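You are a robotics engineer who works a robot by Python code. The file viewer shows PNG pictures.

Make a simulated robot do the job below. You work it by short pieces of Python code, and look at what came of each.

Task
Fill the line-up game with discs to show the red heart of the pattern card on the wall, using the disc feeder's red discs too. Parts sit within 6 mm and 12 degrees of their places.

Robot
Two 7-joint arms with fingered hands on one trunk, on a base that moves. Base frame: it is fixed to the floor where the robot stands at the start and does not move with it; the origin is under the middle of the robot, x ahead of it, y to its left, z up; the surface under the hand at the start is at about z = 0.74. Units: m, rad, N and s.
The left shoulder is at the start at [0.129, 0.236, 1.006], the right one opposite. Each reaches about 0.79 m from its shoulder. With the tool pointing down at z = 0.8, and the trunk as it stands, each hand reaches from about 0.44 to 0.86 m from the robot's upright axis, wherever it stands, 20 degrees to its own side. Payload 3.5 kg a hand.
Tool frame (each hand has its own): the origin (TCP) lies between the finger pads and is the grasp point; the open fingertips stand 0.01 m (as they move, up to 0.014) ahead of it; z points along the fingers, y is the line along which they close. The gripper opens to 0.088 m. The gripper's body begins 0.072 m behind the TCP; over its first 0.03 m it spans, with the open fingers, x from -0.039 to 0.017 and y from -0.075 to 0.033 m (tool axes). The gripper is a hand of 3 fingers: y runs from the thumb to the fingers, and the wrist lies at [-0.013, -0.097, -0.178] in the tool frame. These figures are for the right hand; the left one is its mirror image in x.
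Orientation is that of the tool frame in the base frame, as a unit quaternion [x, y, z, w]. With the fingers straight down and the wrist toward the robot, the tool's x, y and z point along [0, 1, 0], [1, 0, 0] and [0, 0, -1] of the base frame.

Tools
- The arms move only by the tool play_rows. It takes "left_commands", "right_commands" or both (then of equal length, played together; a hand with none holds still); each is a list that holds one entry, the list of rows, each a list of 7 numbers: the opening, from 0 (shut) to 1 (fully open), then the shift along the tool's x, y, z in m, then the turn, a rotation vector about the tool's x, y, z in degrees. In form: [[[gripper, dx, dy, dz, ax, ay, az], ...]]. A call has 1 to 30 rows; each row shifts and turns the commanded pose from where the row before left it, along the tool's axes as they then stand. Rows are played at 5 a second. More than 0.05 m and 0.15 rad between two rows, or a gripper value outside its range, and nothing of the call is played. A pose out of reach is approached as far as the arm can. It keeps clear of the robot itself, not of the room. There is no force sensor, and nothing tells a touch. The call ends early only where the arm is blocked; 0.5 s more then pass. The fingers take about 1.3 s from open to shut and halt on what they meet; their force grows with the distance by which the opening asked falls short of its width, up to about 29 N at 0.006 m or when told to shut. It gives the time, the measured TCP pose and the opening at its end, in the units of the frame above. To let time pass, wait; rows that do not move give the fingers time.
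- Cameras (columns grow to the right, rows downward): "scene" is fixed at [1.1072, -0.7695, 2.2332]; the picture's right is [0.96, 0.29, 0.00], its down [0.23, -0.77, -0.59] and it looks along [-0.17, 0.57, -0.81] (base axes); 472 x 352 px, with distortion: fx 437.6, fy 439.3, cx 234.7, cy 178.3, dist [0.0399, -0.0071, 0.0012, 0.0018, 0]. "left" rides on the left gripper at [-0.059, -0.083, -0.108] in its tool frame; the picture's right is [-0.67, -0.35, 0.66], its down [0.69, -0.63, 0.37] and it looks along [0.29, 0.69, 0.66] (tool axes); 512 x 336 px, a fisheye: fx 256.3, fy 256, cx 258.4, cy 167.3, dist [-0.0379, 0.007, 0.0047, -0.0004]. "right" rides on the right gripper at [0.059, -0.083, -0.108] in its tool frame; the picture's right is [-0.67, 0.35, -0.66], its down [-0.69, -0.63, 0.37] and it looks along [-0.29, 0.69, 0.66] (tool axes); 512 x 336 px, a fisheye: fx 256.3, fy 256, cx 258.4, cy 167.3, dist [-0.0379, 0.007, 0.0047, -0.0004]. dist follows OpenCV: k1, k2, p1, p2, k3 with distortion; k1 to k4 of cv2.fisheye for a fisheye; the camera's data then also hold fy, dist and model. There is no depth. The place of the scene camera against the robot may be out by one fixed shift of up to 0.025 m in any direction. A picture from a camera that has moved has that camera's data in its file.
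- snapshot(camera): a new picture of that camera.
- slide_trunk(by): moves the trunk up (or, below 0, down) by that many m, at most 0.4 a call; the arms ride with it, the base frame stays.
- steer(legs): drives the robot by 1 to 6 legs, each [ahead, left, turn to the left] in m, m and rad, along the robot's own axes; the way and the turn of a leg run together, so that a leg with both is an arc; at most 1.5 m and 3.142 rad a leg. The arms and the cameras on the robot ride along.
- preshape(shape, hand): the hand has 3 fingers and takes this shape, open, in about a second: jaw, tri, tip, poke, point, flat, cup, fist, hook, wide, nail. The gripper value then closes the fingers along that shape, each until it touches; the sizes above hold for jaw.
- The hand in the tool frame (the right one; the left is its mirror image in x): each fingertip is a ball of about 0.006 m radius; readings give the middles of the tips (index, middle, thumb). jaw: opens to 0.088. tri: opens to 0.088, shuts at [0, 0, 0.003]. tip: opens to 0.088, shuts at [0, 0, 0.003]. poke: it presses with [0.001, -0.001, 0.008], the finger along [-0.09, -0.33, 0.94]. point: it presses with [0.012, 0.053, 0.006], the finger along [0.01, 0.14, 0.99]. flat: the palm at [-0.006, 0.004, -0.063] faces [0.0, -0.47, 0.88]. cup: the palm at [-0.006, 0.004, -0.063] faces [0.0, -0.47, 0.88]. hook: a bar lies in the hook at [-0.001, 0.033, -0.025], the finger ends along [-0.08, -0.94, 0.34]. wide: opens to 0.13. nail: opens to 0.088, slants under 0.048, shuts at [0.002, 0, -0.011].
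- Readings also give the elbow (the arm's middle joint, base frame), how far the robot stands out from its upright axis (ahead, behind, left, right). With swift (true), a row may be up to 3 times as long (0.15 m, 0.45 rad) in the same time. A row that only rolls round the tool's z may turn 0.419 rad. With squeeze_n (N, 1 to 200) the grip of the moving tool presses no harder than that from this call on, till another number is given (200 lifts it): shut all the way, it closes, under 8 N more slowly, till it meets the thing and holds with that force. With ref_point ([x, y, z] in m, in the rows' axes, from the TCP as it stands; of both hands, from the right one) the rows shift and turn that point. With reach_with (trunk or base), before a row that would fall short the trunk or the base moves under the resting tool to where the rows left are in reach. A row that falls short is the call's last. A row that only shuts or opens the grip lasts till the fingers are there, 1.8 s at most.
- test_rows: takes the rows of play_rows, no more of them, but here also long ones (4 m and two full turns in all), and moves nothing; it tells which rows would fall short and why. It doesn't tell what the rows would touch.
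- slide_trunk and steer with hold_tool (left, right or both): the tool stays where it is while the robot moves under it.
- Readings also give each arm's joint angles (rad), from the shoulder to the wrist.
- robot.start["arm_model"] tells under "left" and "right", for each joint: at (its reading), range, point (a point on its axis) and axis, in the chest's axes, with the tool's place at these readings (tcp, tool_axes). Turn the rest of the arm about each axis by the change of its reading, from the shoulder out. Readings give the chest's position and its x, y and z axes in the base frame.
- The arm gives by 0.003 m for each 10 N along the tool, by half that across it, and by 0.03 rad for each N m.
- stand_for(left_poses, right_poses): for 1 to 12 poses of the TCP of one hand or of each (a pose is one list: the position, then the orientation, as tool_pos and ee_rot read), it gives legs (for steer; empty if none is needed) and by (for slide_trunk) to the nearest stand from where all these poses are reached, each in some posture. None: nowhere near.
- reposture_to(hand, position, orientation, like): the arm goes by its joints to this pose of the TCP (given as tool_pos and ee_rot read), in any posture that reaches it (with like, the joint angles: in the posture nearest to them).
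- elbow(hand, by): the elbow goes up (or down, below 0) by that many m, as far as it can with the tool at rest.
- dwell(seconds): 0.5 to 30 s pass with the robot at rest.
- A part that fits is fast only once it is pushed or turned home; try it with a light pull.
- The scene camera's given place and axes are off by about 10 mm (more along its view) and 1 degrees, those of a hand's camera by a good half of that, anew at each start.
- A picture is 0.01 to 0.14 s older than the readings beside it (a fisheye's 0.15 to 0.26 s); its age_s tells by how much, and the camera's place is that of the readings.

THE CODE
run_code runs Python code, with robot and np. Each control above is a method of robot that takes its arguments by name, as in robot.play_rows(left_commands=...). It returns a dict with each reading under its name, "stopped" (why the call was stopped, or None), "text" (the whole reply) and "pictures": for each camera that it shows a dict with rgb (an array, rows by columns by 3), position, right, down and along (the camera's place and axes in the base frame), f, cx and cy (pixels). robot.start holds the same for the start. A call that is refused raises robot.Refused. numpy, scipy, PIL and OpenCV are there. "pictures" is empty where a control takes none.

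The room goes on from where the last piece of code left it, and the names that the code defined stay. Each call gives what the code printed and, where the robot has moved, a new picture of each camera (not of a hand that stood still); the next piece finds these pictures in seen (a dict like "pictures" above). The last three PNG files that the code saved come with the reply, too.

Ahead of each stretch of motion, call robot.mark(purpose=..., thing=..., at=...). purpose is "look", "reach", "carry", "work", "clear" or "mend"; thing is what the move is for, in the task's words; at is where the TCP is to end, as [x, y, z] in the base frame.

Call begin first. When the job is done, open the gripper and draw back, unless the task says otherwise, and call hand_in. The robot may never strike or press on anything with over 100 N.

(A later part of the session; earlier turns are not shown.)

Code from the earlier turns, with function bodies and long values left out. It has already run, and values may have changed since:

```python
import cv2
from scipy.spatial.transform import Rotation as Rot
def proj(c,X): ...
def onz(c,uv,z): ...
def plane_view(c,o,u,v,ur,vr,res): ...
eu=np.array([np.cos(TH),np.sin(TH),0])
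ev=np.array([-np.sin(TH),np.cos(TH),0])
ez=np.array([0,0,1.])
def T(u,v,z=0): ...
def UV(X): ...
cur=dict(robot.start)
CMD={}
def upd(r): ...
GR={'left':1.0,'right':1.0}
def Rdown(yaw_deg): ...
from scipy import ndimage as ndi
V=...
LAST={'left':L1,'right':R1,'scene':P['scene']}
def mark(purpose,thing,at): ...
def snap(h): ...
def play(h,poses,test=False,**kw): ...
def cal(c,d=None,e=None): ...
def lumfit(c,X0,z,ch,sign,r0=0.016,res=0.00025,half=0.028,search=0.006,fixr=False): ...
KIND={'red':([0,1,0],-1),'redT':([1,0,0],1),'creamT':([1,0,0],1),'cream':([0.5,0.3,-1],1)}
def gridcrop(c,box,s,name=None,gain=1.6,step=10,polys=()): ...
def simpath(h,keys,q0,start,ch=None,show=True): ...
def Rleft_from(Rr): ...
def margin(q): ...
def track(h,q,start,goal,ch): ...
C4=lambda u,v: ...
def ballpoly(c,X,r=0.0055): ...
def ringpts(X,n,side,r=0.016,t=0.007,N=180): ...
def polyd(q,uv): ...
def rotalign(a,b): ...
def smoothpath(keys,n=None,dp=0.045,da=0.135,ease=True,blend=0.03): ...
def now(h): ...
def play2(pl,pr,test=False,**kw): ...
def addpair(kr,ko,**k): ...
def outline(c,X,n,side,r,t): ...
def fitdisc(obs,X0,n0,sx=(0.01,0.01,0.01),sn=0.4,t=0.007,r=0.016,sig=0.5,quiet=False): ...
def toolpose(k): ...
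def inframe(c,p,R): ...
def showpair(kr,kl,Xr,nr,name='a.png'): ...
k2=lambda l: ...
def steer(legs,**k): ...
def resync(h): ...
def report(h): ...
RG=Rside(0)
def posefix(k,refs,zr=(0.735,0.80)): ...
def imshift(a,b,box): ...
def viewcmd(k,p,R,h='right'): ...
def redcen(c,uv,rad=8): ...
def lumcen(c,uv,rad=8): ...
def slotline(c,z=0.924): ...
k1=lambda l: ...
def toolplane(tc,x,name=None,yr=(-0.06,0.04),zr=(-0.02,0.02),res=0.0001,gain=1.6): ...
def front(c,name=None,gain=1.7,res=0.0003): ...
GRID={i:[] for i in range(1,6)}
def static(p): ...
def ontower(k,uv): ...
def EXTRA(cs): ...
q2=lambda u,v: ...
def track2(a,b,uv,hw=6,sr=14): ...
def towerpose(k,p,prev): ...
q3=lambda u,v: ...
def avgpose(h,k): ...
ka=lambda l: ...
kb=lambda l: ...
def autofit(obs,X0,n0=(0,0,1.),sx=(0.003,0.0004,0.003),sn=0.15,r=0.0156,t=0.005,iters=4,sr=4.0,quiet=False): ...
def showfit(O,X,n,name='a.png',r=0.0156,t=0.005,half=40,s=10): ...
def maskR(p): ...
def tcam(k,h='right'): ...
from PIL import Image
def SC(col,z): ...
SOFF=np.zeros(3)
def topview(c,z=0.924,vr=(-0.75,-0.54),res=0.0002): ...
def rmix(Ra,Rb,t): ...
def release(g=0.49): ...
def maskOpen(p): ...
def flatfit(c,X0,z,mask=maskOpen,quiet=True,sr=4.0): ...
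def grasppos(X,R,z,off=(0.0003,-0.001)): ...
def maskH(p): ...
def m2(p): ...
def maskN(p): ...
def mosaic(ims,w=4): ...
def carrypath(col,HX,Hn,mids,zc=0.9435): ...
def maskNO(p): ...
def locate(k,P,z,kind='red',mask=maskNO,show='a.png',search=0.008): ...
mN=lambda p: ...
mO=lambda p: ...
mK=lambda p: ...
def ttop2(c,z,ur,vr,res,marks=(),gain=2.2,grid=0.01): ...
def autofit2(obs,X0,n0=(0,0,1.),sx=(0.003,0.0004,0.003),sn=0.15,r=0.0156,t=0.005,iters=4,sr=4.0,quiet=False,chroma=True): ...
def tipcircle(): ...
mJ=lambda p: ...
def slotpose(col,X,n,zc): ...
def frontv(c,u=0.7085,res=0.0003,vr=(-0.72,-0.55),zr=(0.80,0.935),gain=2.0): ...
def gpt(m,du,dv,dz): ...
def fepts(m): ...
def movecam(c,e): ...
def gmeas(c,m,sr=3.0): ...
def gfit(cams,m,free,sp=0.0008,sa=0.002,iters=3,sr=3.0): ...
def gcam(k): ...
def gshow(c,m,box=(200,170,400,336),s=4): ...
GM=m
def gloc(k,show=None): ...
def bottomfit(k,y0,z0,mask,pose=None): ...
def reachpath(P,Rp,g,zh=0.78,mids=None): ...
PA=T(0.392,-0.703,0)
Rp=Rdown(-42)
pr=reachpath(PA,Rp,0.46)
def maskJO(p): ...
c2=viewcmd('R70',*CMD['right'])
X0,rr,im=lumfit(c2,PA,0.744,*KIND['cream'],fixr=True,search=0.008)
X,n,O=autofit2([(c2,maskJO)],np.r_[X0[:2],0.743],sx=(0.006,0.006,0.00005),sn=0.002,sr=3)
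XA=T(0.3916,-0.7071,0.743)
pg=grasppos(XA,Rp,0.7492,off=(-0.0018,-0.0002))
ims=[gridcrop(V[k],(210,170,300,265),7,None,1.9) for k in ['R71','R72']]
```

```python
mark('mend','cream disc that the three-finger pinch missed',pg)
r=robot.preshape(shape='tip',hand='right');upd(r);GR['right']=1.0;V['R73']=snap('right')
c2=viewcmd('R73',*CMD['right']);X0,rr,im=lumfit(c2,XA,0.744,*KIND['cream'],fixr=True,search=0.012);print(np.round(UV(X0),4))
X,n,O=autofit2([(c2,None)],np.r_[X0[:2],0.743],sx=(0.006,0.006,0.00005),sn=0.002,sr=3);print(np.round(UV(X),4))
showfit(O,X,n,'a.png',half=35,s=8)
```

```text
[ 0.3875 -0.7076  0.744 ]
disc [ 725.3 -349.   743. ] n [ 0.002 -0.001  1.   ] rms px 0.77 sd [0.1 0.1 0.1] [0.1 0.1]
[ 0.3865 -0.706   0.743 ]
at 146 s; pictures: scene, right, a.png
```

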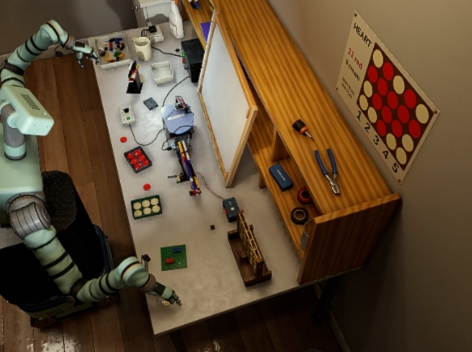

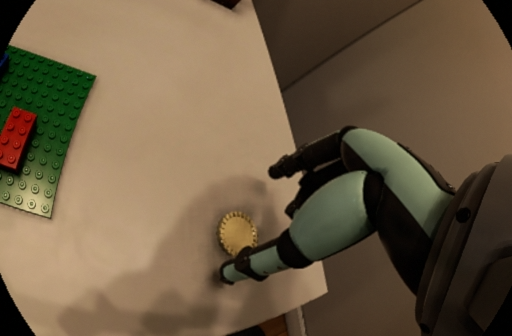

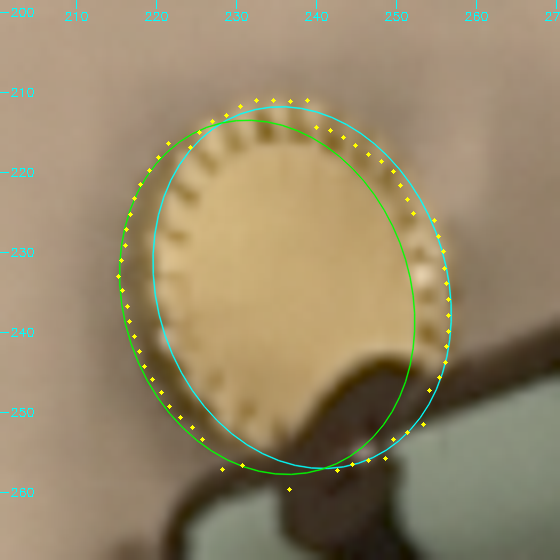

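```python
XA=T(0.3870,-0.7065,0.743);GO=0.45
pg=grasppos(XA,Rp,0.7494,off=(-0.0005,-0.0003))
mark('mend','cream disc that the three-finger pinch missed',pg)
r=play('right',[(pg+0.012*ez,Rp,0.7),(pg+0.006*ez,Rp,0.5),(pg+0.002*ez,Rp,GO),(pg,Rp,GO),(pg,Rp,GO),(pg,Rp,0.0),(pg,Rp,0.0),(pg,Rp,0.0)],squeeze_n=8);V['R74']=LAST['right'];print(cur['right_fingertips'])
mark('carry','cream disc onto the plate corner for a deeper grip',pg+0.018*ez)
r=play('right',[(pg+d*ez,Rp,0.0) for d in (0.002,0.004,0.007,0.012,0.018,0.018,0.018)]);V['R75']=LAST['right'];print(cur['right_fingertips'])
ims=[gridcrop(V[k],(210,170,300,265),7,None,1.9) for k in ['R74','R75']]
Image.fromarray(np.hstack(ims)).save('a.png')
```

```text
right cmd [ 0.3876 -0.7063  0.7494] cam [ 1.5 -0.5 -0.8] rd [1.1 0.6 0.8] deg [-0.09 -0.12  0.07] open 0.0288 q [ 0.39  0.64  0.7   1.91  1.02 -2.06  1.03] elb [ 0.09 -0.57  0.76] t 148.3
[[0.0008, 0.0194, 0.0038], [-0.0071, -0.0028, -0.0472], [0.0005, -0.0198, 0.0026]]
right cmd [ 0.3876 -0.7063  0.7674] cam [ 3.1 -0.4 -1.6] rd [ 2.2  1.5 -0.5] deg [-0.15 -0.08  0.11] open 0.0044 q [ 0.42  0.66  0.71  1.92  1.07 -2.14  1.07] elb [ 0.09 -0.57  0.77] t 150.2
[[0.0009, 0.0086, 0.004], [-0.0066, -0.0027, -0.0399], [0.0004, -0.0092, 0.0025]]
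at 150 s; pictures: scene, right, a.png
```

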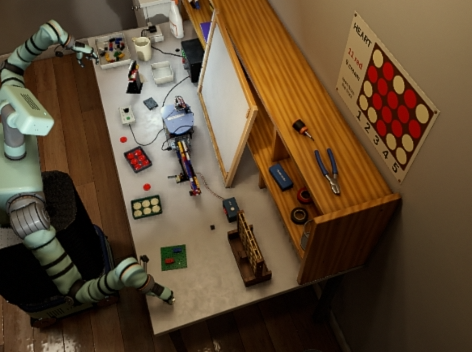

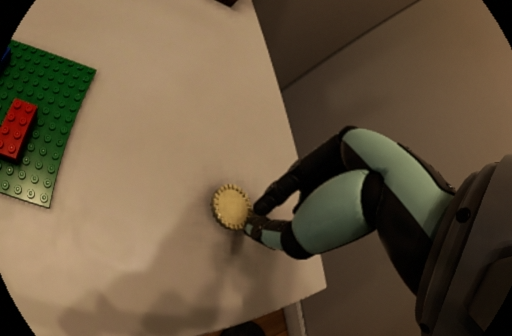

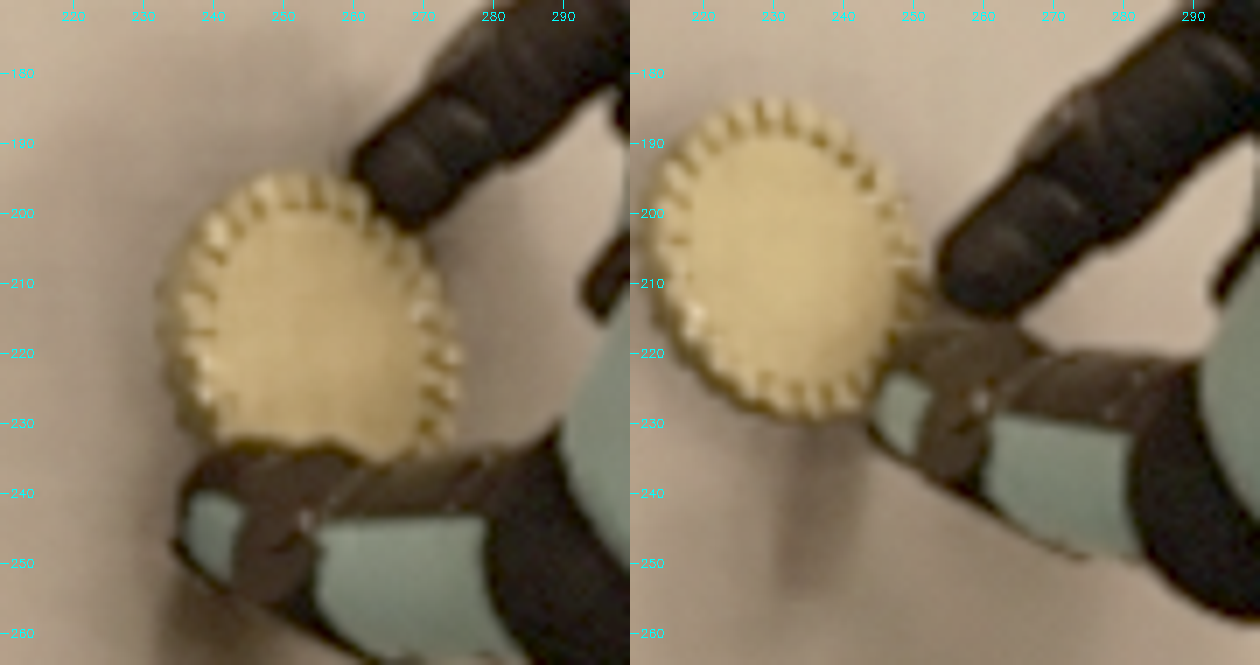

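```python
def topfit(c,X0,ztop,kind='cream',search=0.008,mask=None,r0=0.0150,res=0.00025):
    """centre of the disc's top face from colour, in the plane z=ztop"""
    half=search+0.021;o=np.array([X0[0],X0[1],ztop]);im=plane_view(c,o,-ev,-eu,(-half,half),(-half,half),res).astype(float)
    s=im.sum(2)+30
    f=(im[...,0]*.5+im[...,1]*.5-im[...,2])/255*2.5 if kind=='cream' else (im[...,0]-im[...,1])/s*1.6+(im[...,0]/255)*0.4
    f=ndi.gaussian_filter(f,2.0);cx=half/res;ang=np.linspace(0,2*np.pi,120,endpoint=False)
    ok=ndi.minimum_filter(im.max(2),7)>(55 if kind=='cream' else -1)
    def score(p):
        g=lambda rr,F:ndi.map_coordinates(F,[cx+p[1]/res+rr/res*np.sin(ang),cx+p[0]/res+rr/res*np.cos(ang)],order=1,mode='nearest')
        d=g(r0-0.001,f)-g(r0+0.001,f)
        return -np.mean(np.sign(d)*np.abs(d)**0.7)
    g=np.arange(-search,search+1e-6,0.001);best=min((score((a,b)),a,b) for a in g for b in g)
    from scipy.optimize import minimize
    x0=np.array(best[1:])*1000;p=minimize(lambda p:score(p/1000),x0,method='Nelder-Mead',options=dict(initial_simplex=x0+np.vstack([np.zeros(2),np.eye(2)*0.5]))).x/1000
    X=o-ev*p[0]-eu*p[1];im=np.clip(255*(im/255)**(1/1.4),0,255).astype(np.uint8).copy()
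    cv2.circle(im,(int((cx+p[0]/res)*16),int((cx+p[1]/res)*16)),int(0.0156/res*16),(0,255,255),1,cv2.LINE_AA,4)
    return X,im
c2=viewcmd('R75',*CMD['right']);P0=onz(c2,(231,206),0.745)[0]
X,im=topfit(c2,P0,0.7452);print(np.round(UV(X),4))
X_,n,O=autofit2([(c2,lambda p:not(p[0]>240 and p[1]>205))],np.r_[X[:2],0.743],sx=(0.006,0.006,0.00005),sn=0.002,sr=2);print(np.round(UV(X_),4))
Image.fromarray(np.hstack([cv2.resize(im,(560,560)),showfit(O,X_,n,None,half=35,s=8)])).save('a.png')
# table height as seen at the grasp: size-based depth
for k in ['R70','R73','R75']:
    Xf,nf,Of=autofit2([(cal(V[k]),maskJO if k=='R70' else (lambda p:p[1]<240 and not(p[0]>240 and p[1]>205 and k=='R75')))],{'R70':T(0.3925,-0.707,0.743),'R73':T(0.388,-0.7065,0.743),'R75':X_+T(0.002,0,0)}[k],sx=(0.01,0.01,0.01),sn=0.002,sr=2)
```

```text
[ 0.4019 -0.7054  0.7452]
disc [ 736.7 -340.5  743. ] n [ 0.002 -0.001  1.   ] rms px 0.71 sd [0.1 0.1 0.1] [0.1 0.1]
[ 0.4008 -0.7057  0.743 ]
disc [ 729.5 -344.8  743.9] n [0. 0. 1.] rms px 0.59 sd [0.4 0.3 0.6] [0.1 0.1]
disc [ 728.6 -349.4  739. ] n [0. 0. 1.] rms px 0.77 sd [0.7 0.5 1.1] [0.1 0.1]
disc [ 743.1 -341.6  735.5] n [ 0. -0.  1.] rms px 0.64 sd [0.5 0.3 0.7] [0.1 0.1]
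at 150 s; pictures: a.png
```

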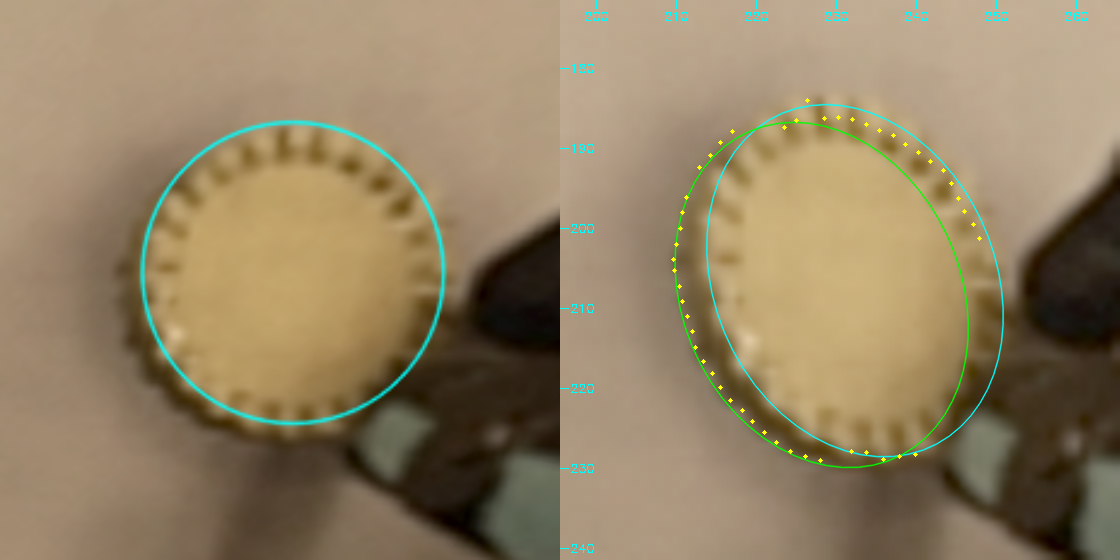

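```python
XA=T(0.4022,-0.7053,0.743)
pg=grasppos(XA,Rp,0.7520,off=(-0.0025,-0.0003))
p0=CMD['right'][0];GN=0.36
mark('mend','cream disc that slipped from the pinch',pg)
r=play('right',[(p0+(pg-p0)*[.5,.5,0],Rp,0.25),(pg+0.010*ez,Rp,GN+0.04),(pg+0.003*ez,Rp,GN+0.04),(pg,Rp,GN+0.04),(pg,Rp,GN+0.04),(pg,Rp,GN+0.04)]);V['R76']=LAST['right'];print(cur['right_fingertips'])
c2=viewcmd('R76',*CMD['right']);X,im=topfit(c2,XA,0.7452,search=0.004);print(np.round(UV(X),4),np.round(Rp.inv().apply(X-pg)*1000,1))
Image.fromarray(np.hstack([cv2.resize(im,(560,560)),gridcrop(V['R76'],(210,180,290,260),7,None,1.9)])).save('a.png')
```

```text
right cmd [ 0.4041 -0.7036  0.752 ] cam [ 0.5  0.4 -1.5] rd [ 1.2  1.6 -0.1] deg [-0.13 -0.14  0.07] open 0.0333 q [ 0.43  0.65  0.66  1.87  1.   -2.06  1.05] elb [ 0.1  -0.57  0.77] t 151.5
[[0.0, 0.024, 0.0044], [-0.0066, -0.0027, -0.0399], [0.0002, -0.0237, 0.003]]
[ 0.403  -0.7062  0.7452] [-2.7  0.9  6.8]
at 152 s; pictures: scene, right, a.png
```

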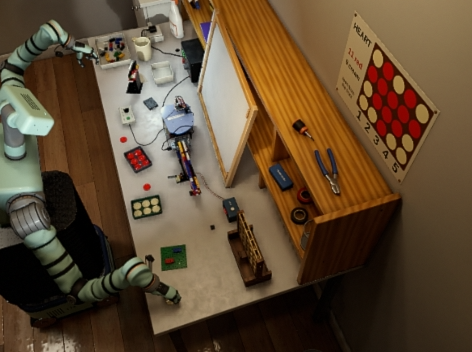

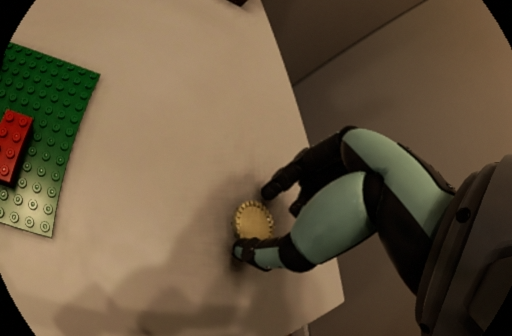

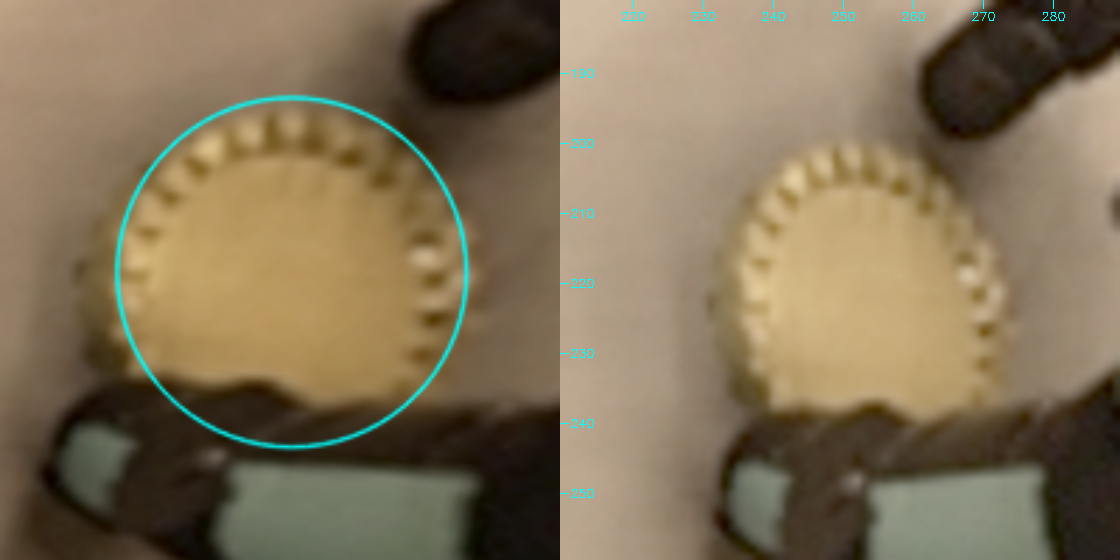

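```python
pg=pg+Rp.apply([-0.0008,0,-0.0012])
r=play('right',[(pg,Rp,0.40),(pg,Rp,0.0),(pg,Rp,0.0),(pg,Rp,0.0)],squeeze_n=8);V['R77']=LAST['right'];print(cur['right_fingertips'])
gridcrop(V['R77'],(210,180,290,260),8,'a.png',1.9)
```

```text
right cmd [ 0.4036 -0.7042  0.7532] cam [ 0.4 -0.5 -0.4] rd [1.  1.2 2.4] deg [-0.09 -0.12  0.12] open 0.0189 q [ 0.44  0.66  0.66  1.87  1.01 -2.07  1.05] elb [ 0.1  -0.57  0.76] t 153.2
[[0.0004, 0.0082, 0.0015], [-0.0068, -0.0033, -0.0472], [0.001, -0.0104, -0.0004]]
at 153 s; pictures: scene, right, a.png
```

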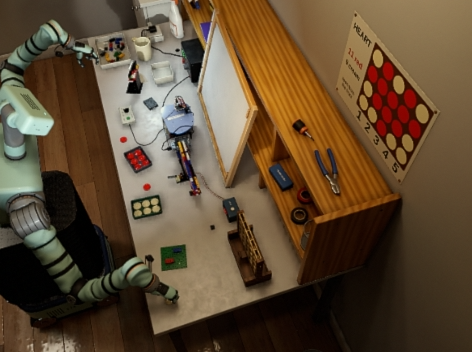

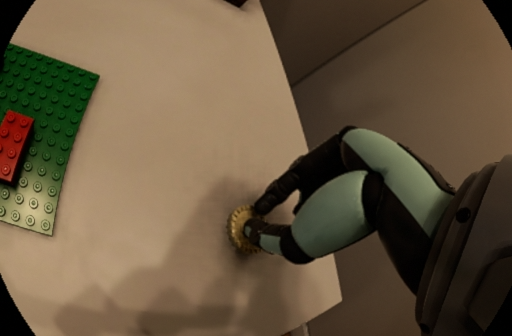

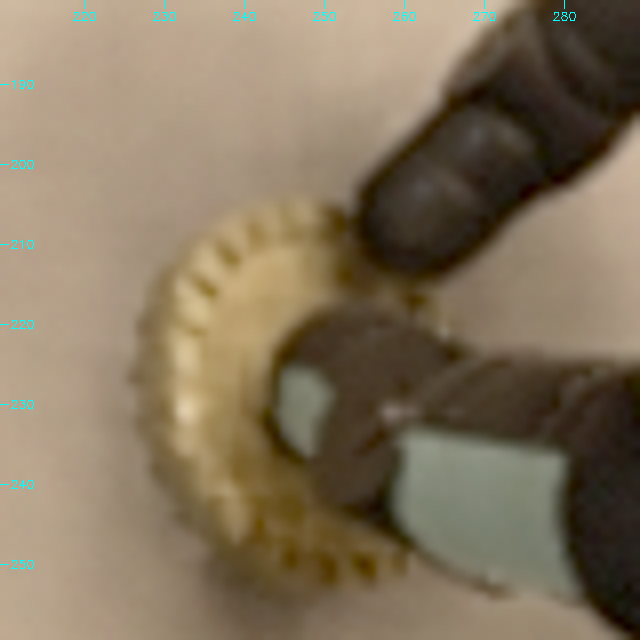

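```python
p0,R0,_=now('right')
mark('mend','cream disc: change to the nail pinch',p0+0.008*ez)
r=play('right',[(p0+0.005*ez,R0,0.2),(p0+0.008*ez,R0,0.5)])
r=robot.preshape(shape='nail',hand='right');upd(r);GR['right']=1.0;V['R78']=snap('right');report('right')
def teethfit(c,X0,ztop,kind,search=0.008,res=0.00025):
    """top face centre; occluded (dark hand) parts are left out"""
    half=search+0.022;o=np.array([X0[0],X0[1],ztop]);im=plane_view(c,o,-ev,-eu,(-half,half),(-half,half),res).astype(float)
    uu,vv=np.meshgrid(np.arange(im.shape[0]),np.arange(im.shape[1]),indexing='ij')
    R_,G_,B_=im[...,0],im[...,1],im[...,2];cx=half/res
    f=((R_+G_)/2-B_)/255*2.5+G_/255*0.8 if kind=='cream' else (R_-G_)/(im.sum(2)+30)*1.6+(R_/255)*0.5
    f=ndi.gaussian_filter(f,2.0);ang=np.linspace(0,2*np.pi,120,endpoint=False)
    Pw=o+np.outer((vv.ravel()*res-half),-ev)+np.outer((uu.ravel()*res-half),-eu);q=np.round(proj(c,Pw)).astype(int)
    bad=HANDM[np.clip(q[:,1],0,335),np.clip(q[:,0],0,511)].reshape(f.shape).astype(float)
    def score(p,r0=0.0153):
        g=lambda rr,F:ndi.map_coordinates(F,[cx+p[1]/res+rr/res*np.sin(ang),cx+p[0]/res+rr/res*np.cos(ang)],order=1,mode='nearest')
        d=g(r0-0.0009,f)-g(r0+0.0009,f);w=1-np.maximum(g(r0+0.0009,bad),g(r0-0.0009,bad))
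        return -np.sum(w*np.sign(d)*np.abs(d)**0.7)/(w.sum()+10)
    g=np.arange(-search,search+1e-6,0.001);best=min((score((a,b)),a,b) for a in g for b in g)
    from scipy.optimize import minimize
    x0=np.array(best[1:])*1000;p=minimize(lambda p:score(p/1000),x0,method='Nelder-Mead',options=dict(initial_simplex=x0+np.vstack([np.zeros(2),np.eye(2)*0.5]))).x/1000
    X=o-ev*p[0]-eu*p[1];im=np.clip(255*(im/255)**(1/1.4),0,255).astype(np.uint8).copy();im[bad>0]//=2
    cv2.circle(im,(int((cx+p[0]/res)*16),int((cx+p[1]/res)*16)),int(0.0156/res*16),(0,255,255),1,cv2.LINE_AA,4)
    return X,im
def handmask(k):
    """dark or teal pixels joined to the hand's body"""
    im=cv2.GaussianBlur(V[k]['rgb'],(3,3),0).astype(float);R_,G_,B_=im[...,0],im[...,1],im[...,2]
    m=((im.max(2)<75)&(R_<G_*1.7+8))|((G_>R_*0.98)&(B_>R_*0.8))
    lab,_=ndi.label(ndi.binary_closing(m,iterations=1));keep=np.isin(lab,[lab[215,330],lab[155,330],lab[165,300]])&(lab>0)
    return ndi.binary_dilation(keep,iterations=2)
HANDM=handmask('R78')
c2=viewcmd('R78',*CMD['right']);X,im=teethfit(c2,T(0.399,-0.703,0),0.7455,'cream');print(np.round(UV(X),4))
Image.fromarray(np.hstack([cv2.resize(im,(560,560)),gridcrop(V['R78'],(190,180,290,280),5.6,None,1.9)])).save('a.png')
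```

```text
right cmd [ 0.4036 -0.7042  0.7612] cam [ 1.6  0.2 -0. ] rd [1.1 0.9 0.8] deg [-0.12 -0.13  0.17] open 0.0367 q [ 0.45  0.67  0.67  1.88  1.03 -2.1   1.06] elb [ 0.11 -0.58  0.77] t 154.1
right cmd [ 0.4036 -0.7042  0.7612] cam [ 1.7  0.1 -0. ] rd [1.1 0.9 0.8] deg [-0.12 -0.13  0.17] open 0.0839 q [ 0.45  0.67  0.67  1.88  1.03 -2.1   1.06] elb [ 0.11 -0.58  0.77] t 155.0
[ 0.3992 -0.7042  0.7455]
at 155 s; pictures: scene, right, a.png
```

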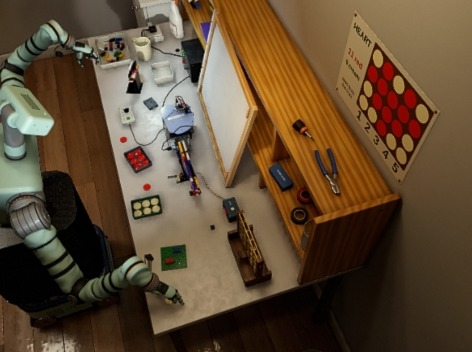

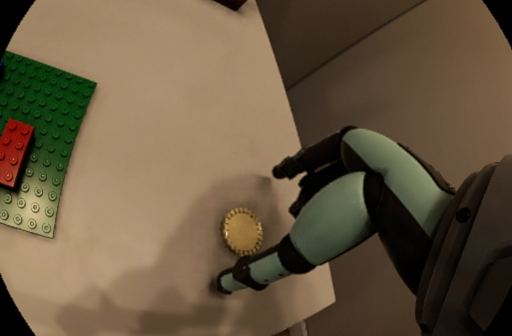

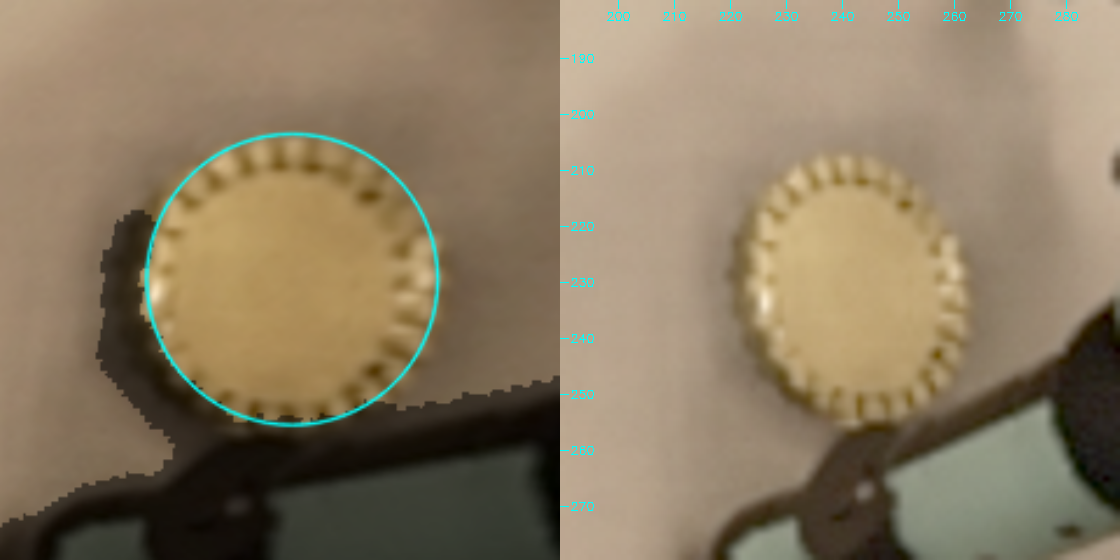

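```python
XA=T(0.3992,-0.7044,0.743);GO=0.48
pg=grasppos(XA,Rp,0.7338,off=(-0.0012,-0.0003));p0=CMD['right'][0]
mark('mend','cream disc: nail pinch',pg)
up=np.r_[pg[:2],p0[2]]
r=play('right',[((p0+up)/2,Rp,0.7),(up-0.002*ez,Rp,GO),(pg+0.016*ez,Rp,GO),(pg+0.005*ez,Rp,GO),(pg,Rp,GO),(pg,Rp,0.0),(pg,Rp,0.0),(pg,Rp,0.0)],squeeze_n=11);V['R79']=LAST['right'];print(cur['right_fingertips'])
mark('carry','cream disc onto the plate corner for a deeper grip',pg+0.014*ez)
r=play('right',[(pg+d*ez,Rp,0.0) for d in (0.004,0.011,0.014,0.014)]);V['R80']=LAST['right'];print(cur['right_fingertips'])
ims=[gridcrop(V[k],(230,170,300,260),7,None,1.7) for k in ['R52','R79','R80']]
Image.fromarray(np.hstack(ims)).save('a.png')
```

```text
right cmd [ 0.4002 -0.7037  0.7338] cam [ 1.3 -0.2 -0.6] rd [1.6 1.7 1.3] deg [-0.07 -0.09  0.06] open 0.0283 q [ 0.4   0.64  0.65  1.87  0.96 -1.98  1.02] elb [ 0.09 -0.57  0.76] t 157.5
[[0.0017, 0.0179, -0.0116], [-0.0077, -0.0045, -0.0414], [0.0015, -0.0215, -0.0117]]
right cmd [ 0.4002 -0.7037  0.7478] cam [ 2.   0.5 -2.1] rd [2.4 1.1 0.1] deg [-0.15 -0.14  0.11] open 0.0259 q [ 0.42  0.65  0.66  1.88  0.99 -2.04  1.04] elb [ 0.1  -0.57  0.76] t 158.4
[[0.0023, 0.0177, -0.0091], [-0.0075, -0.0031, -0.0478], [0.0024, -0.0208, -0.0117]]
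at 158 s; pictures: scene, right, a.png
```

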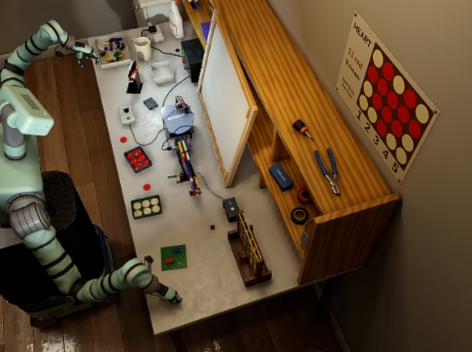

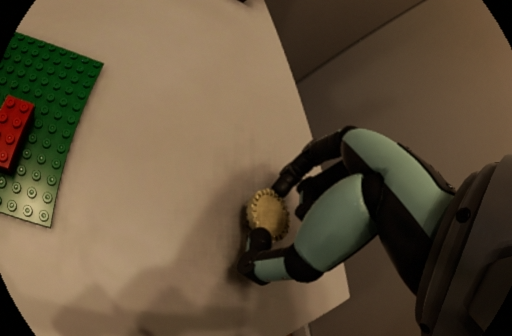

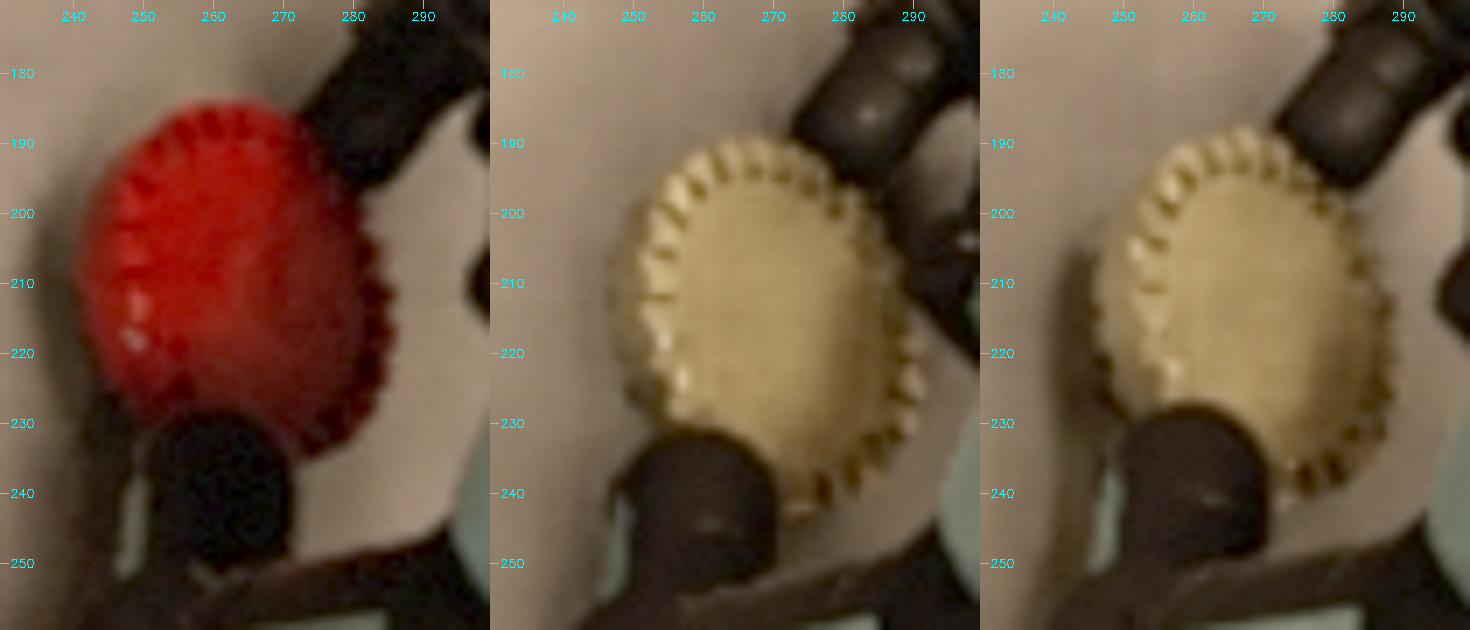

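```python
DCn=T(0.397,-0.5865,0)+Rp.apply([-0.005,0,0])
pb=grasppos(DCn,Rp,0.7418,off=(-0.0013,-0.0003));p0=CMD['right'][0]
ps=[(np.r_[(p0+(pb-p0)*t)[:2],z],Rp,0.0) for t,z in ((0.1,0.749),(0.32,0.750),(0.58,0.750),(0.82,0.749),(0.96,0.747),(1,0.744),(1,0.7418),(1,0.7418))]
mark('carry','cream disc onto the plate corner for a deeper grip',pb)
r=play('right',ps);V['R81']=LAST['right'];print(cur['right_fingertips'])
ims=[gridcrop(V[k],(220,160,310,270),6,None,1.7) for k in ['R80','R81']]
Image.fromarray(np.hstack(ims)).save('a.png')
```

```text
right cmd [ 0.3947 -0.5895  0.7418] cam [ 1.5 -0.2 -0.8] rd [ 0.6  1.9 -0.3] deg [-0.21 -0.1   0.13] open 0.0252 q [ 0.44  0.43  0.48  2.18  0.94 -2.34  1.33] elb [ 0.1  -0.51  0.73] t 160.2
[[0.0023, 0.0177, -0.0091], [-0.0062, -0.0015, -0.049], [0.0024, -0.0208, -0.0117]]
at 160 s; pictures: scene, right, a.png
```

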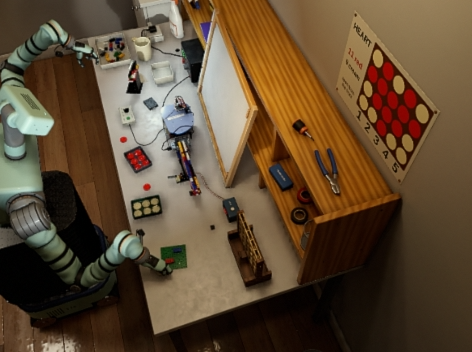

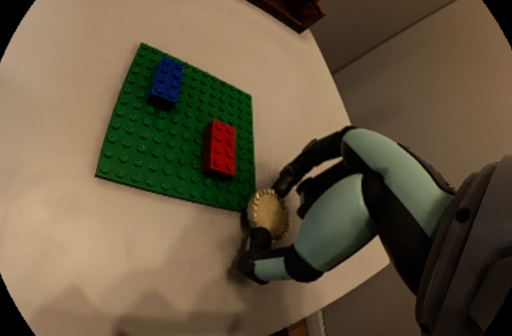

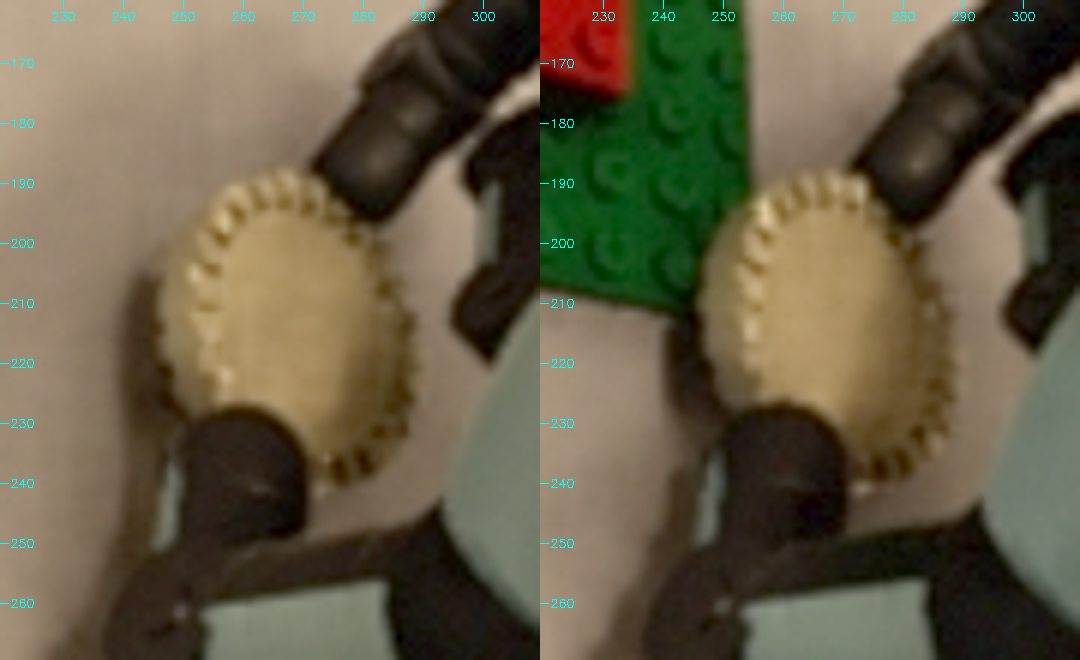

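```python
c2=viewcmd('R81',*CMD['right']);print('corner',np.round(Rp.inv().apply(onz(c2,(255.3,214),0.743)[0]-pb)*1000,1))
pb2=pb+Rp.apply([-0.0015,0,0]);pb2[2]=0.7352
mark('reach','cream disc at mid-rim',pb2)
ps=[(pb-0.001*ez,Rp,0.0),(pb-0.001*ez,Rp,GO),(pb2+0.002*ez,Rp,GO),(pb2,Rp,GO),(pb2,Rp,GO),(pb2,Rp,GO)]
r=play('right',ps);V['R82']=LAST['right'];print(cur['right_fingertips'])
Xb,nb,Ob=autofit2([(tcam('R82'),lambda p:not(p[1]>236 and p[0]<271) and not(p[0]>274 and p[1]<194))],np.array([0,0,-0.0105]),(0.17,0,0.98),sx=(0.01,0.001,0.01),sn=0.15,sr=3)
Image.fromarray(np.hstack([showfit(Ob,Xb,nb,None,s=8),gridcrop(V['R82'],(228,172,308,252),8,None,1.7)])).save('a.png')
```

```text
corner [ 4.  -0.5 -1.2]
right cmd [ 0.3937 -0.5906  0.7352] cam [-0.2  0.6 -1.2] rd [0.6 1.2 0.6] deg [-0.18 -0.14  0.13] open 0.0419 q [ 0.42  0.44  0.48  2.17  0.92 -2.3   1.32] elb [ 0.1  -0.51  0.73] t 162.8
[[-0.0003, 0.0271, -0.0105], [-0.0061, -0.0022, -0.0404], [-0.0004, -0.028, -0.0114]]
disc [ -0.2   0.2 -10.6] n [0.189 0.013 0.982] rms px 0.54 sd [0.3 0.4 0.5] [0.5 0.6]
at 163 s; pictures: scene, right, a.png
```

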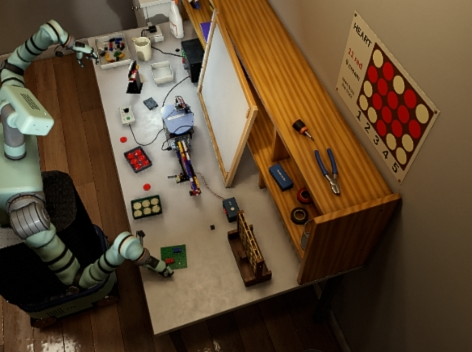

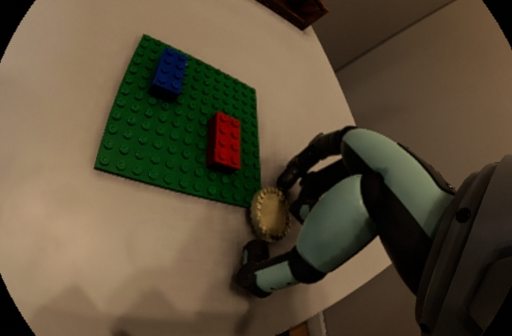

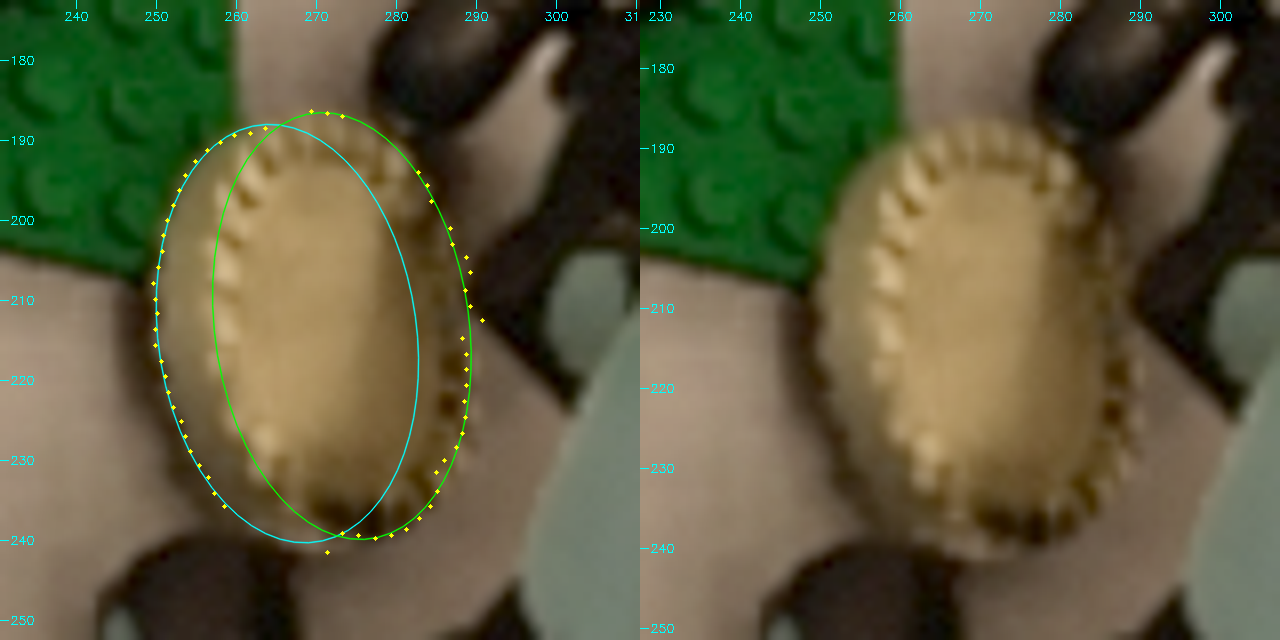

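```python
pb3=pb2+Rp.apply([0.0008,0.0003,0])
r=play('right',[(pb3,Rp,GO),(pb3,Rp,0.0),(pb3,Rp,0.0)],squeeze_n=10);V['R83']=LAST['right'];print(cur['right_fingertips'])
mark('carry','cream disc to column 4',pb3+0.025*ez)
r=play('right',[(pb3+d*ez,Rp,0.0) for d in (0.005,0.015,0.025,0.025,0.025)]);V['R84']=LAST['right'];print(cur['right_fingertips'])
mNh=lambda p:not(p[1]>226 and p[0]<274) and not(p[0]>270 and p[1]<200)
ims=[]
for k in ['R83','R84']:
    Xb,nb,Ob=autofit2([(tcam(k),mNh)],np.array([-0.001,0,-0.0105]),(0.17,0,0.98),sx=(0.01,0.0005,0.01),sn=0.15,sr=3)
    ims.append(showfit(Ob,Xb,nb,None,s=8))
Image.fromarray(np.hstack(ims)).save('a.png')
```

```text
right cmd [ 0.3945 -0.5902  0.7352] cam [ 1.1  0.7 -1.6] rd [1.8 1.3 0. ] deg [-0.16 -0.09  0.07] open 0.0303 q [ 0.42  0.44  0.47  2.17  0.92 -2.29  1.32] elb [ 0.1  -0.51  0.73] t 163.9
[[0.002, 0.0182, -0.0118], [-0.0061, -0.0022, -0.0404], [0.0004, -0.0245, -0.0112]]
right cmd [ 0.3945 -0.5902  0.7602] cam [ 0.4 -0.  -1.9] rd [ 0.2 -0.6 -0.9] deg [-0.06 -0.12  0.07] open 0.0263 q [ 0.5   0.42  0.53  2.19  1.   -2.46  1.35] elb [ 0.12 -0.51  0.73] t 165.0
[[0.0008, 0.0191, -0.0105], [-0.0069, -0.0032, -0.0467], [0.0022, -0.0206, -0.0111]]
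disc [ -0.8  -1.5 -10.6] n [0.197 0.094 0.976] rms px 0.79 sd [0.5 0.6 0.7] [0.7 1. ]
disc [ -1.3   0.2 -10.9] n [ 0.184 -0.03   0.982] rms px 0.55 sd [0.3 0.4 0.5] [0.5 0.8]
at 165 s; pictures: scene, right, a.png
```

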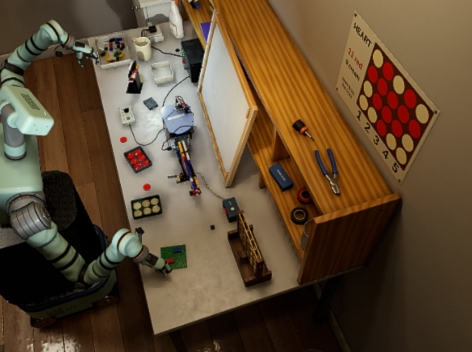

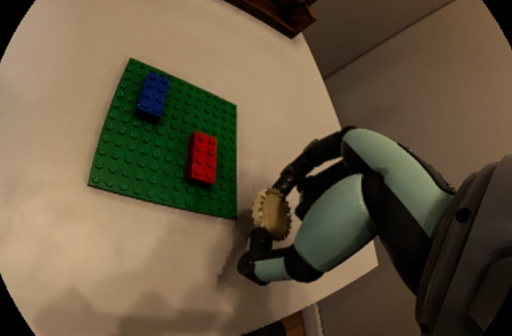

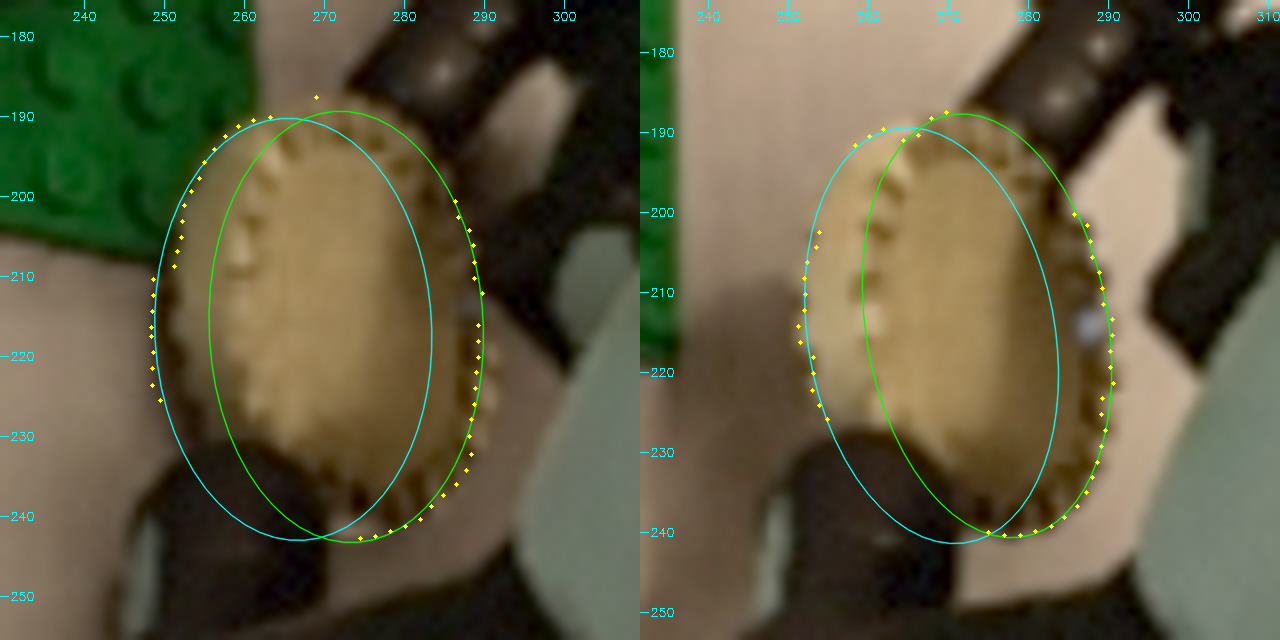

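```python
def slotpose(col,X,n,zc,roll=0,du=0.0):
    Rg=RG*Rot.from_euler('z',np.radians(-roll));R=rotalign(Rg.apply(n),eu)*Rg
    dv=-GM['pv']*(col-3)
    return T(0.7192+GM['yaw']*dv+du+TRK[0],GM['v0']+dv+TRK[1],zc+TRK[2])-R.apply(X),R
TRK=np.array([-0.0008,0.0008,0.0004])   # command minus game frame
HX,Hn=np.array([-0.0013,0.0,-0.0111]),np.array([0.17,-0.015,0.985])
p1,R1=slotpose(4,HX,Hn,0.944);p0,R0,_=now('right')
pm=T(0.53,-0.635,0.815);Rm=rmix(R0,R1,0.55)
ps=smoothpath([(p0,R0,0),(T(0.43,-0.60,0.79),rmix(R0,R1,0.15),0),(pm,Rm,0)],blend=0.04);ps+=[ps[-1]]
print(len(ps),play('right',ps,test=True))
simpath('right',[('k',p,R) for p,R,g in ps[1::3]]+[('end',p1,R1)],cur['right_joint angles'],CMD['right'])
mark('carry','cream disc to column 4',p1)
r=play('right',ps);V['R85']=LAST['right'];print(cur['right_fingertips'])
ims=[gridcrop(V[k],(235,175,305,255),8,None,1.7) for k in ['R84','R85']]
Image.fromarray(np.hstack(ims)).save('a.png')
```

```text
9 every row is in reach
right fingertips at the last pose, as now bent (base frame): [[0.812, -0.222, 0.826], [0.774, -0.234, 0.843], [0.779, -0.2, 0.821]]
k        [ 0.53  0.45  0.55  2.15  0.95 -2.3   1.39] worst 0.0000 elbow [ 0.13 -0.51  0.74] reach 0.330
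k        [ 0.55  0.47  0.56  2.04  0.73 -1.86  1.45] worst 0.0000 elbow [ 0.14 -0.52  0.74] reach 0.358
k        [ 0.6   0.43  0.56  1.91  0.51 -1.5   1.52] worst 0.0000 elbow [ 0.15 -0.51  0.74] reach 0.387
end      [ 1.27  0.49  0.61  0.98 -0.36 -0.7   2.02] worst 0.0000 elbow [ 0.31 -0.47  0.87] reach 0.545
right cmd [ 0.53  -0.635  0.815] cam [ 0.9  0.4 -1.3] rd [0.7 1.3 0.1] deg [ 0.13 -0.13  0.3 ] open 0.0255 q [ 0.61  0.42  0.59  1.92  0.51 -1.51  1.49] elb [ 0.15 -0.49  0.74] t 167.3
[[0.0002, 0.0179, -0.0109], [-0.0073, -0.0019, -0.0484], [0.0002, -0.0216, -0.0106]]
at 167 s; pictures: scene, right, a.png
```

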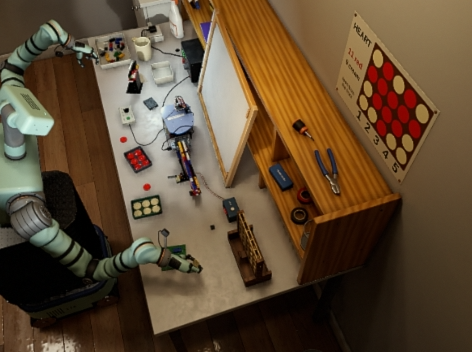

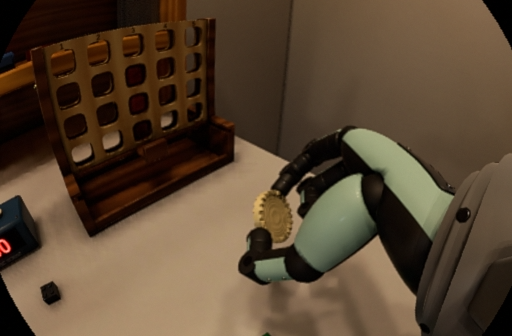

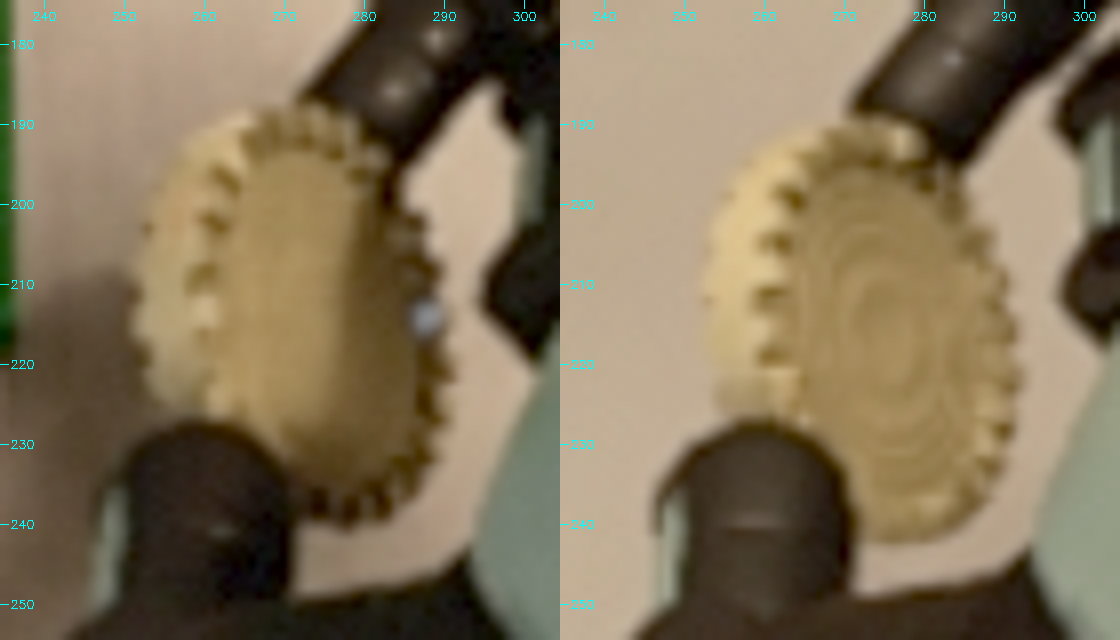

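```python
Xb,nb,Ob=autofit2([(tcam('R85'),mNh)],np.array([-0.002,-0.0003,-0.0108]),(0.17,0,0.98),sx=(0.01,0.0003,0.01),sn=0.15,sr=3)
im0=showfit(Ob,Xb,nb,None,s=8)
HX=np.array([-0.0024,-0.0002,-0.0109])
p1,R1=slotpose(4,HX,Hn,0.944);p0,R0,_=now('right')
keys=[(p0,R0,0),(T(0.62,-0.66,0.94),rmix(R0,R1,0.6),0),(p1+T(-0.012,0,0.03),R1,0),(p1+0.012*ez,R1,0)]
ps=smoothpath(keys,blend=0.04,da=0.11,dp=0.04)+[(p1+0.003*ez,R1,0),(p1,R1,0),(p1,R1,0)]
print(len(ps),play('right',ps,test=True))
r=play('right',ps);V['R86']=LAST['right'];print(cur['right_fingertips'])
gloc('R86','b.png')
Image.fromarray(np.hstack([im0,gridcrop(V['R86'],(232,175,312,255),8,None,1.7)])).save('a.png')
```

```text
disc [-3.3  0.3 -9.8] n [ 0.15  -0.008  0.989] rms px 0.34 sd [0.4 0.4 0.6] [0.6 0.8]
11 every row is in reach
right fingertips at the last pose, as now bent (base frame): [[0.991, -0.149, 0.949], [0.948, -0.154, 0.947], [0.969, -0.117, 0.949]]
right cmd [ 0.7293 -0.6804  0.9449] cam [ 0.4 -1.  -1. ] rd [-0.8 -0.4  0.7] deg [-0.01 -0.16  0.  ] open 0.0253 q [ 1.25  0.52  0.55  1.   -0.31 -0.74  2.06] elb [ 0.3  -0.47  0.87] t 170.4
[[0.0002, 0.0179, -0.0109], [-0.0073, -0.0019, -0.0484], [0.0009, -0.0201, -0.0109]]
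R86 tool in game frame [ 0.7306 -0.6795  0.9436] corr [ 0.8  1.9 -0.4] [28] 0.13
at 170 s; pictures: scene, right, b.png, a.png
```

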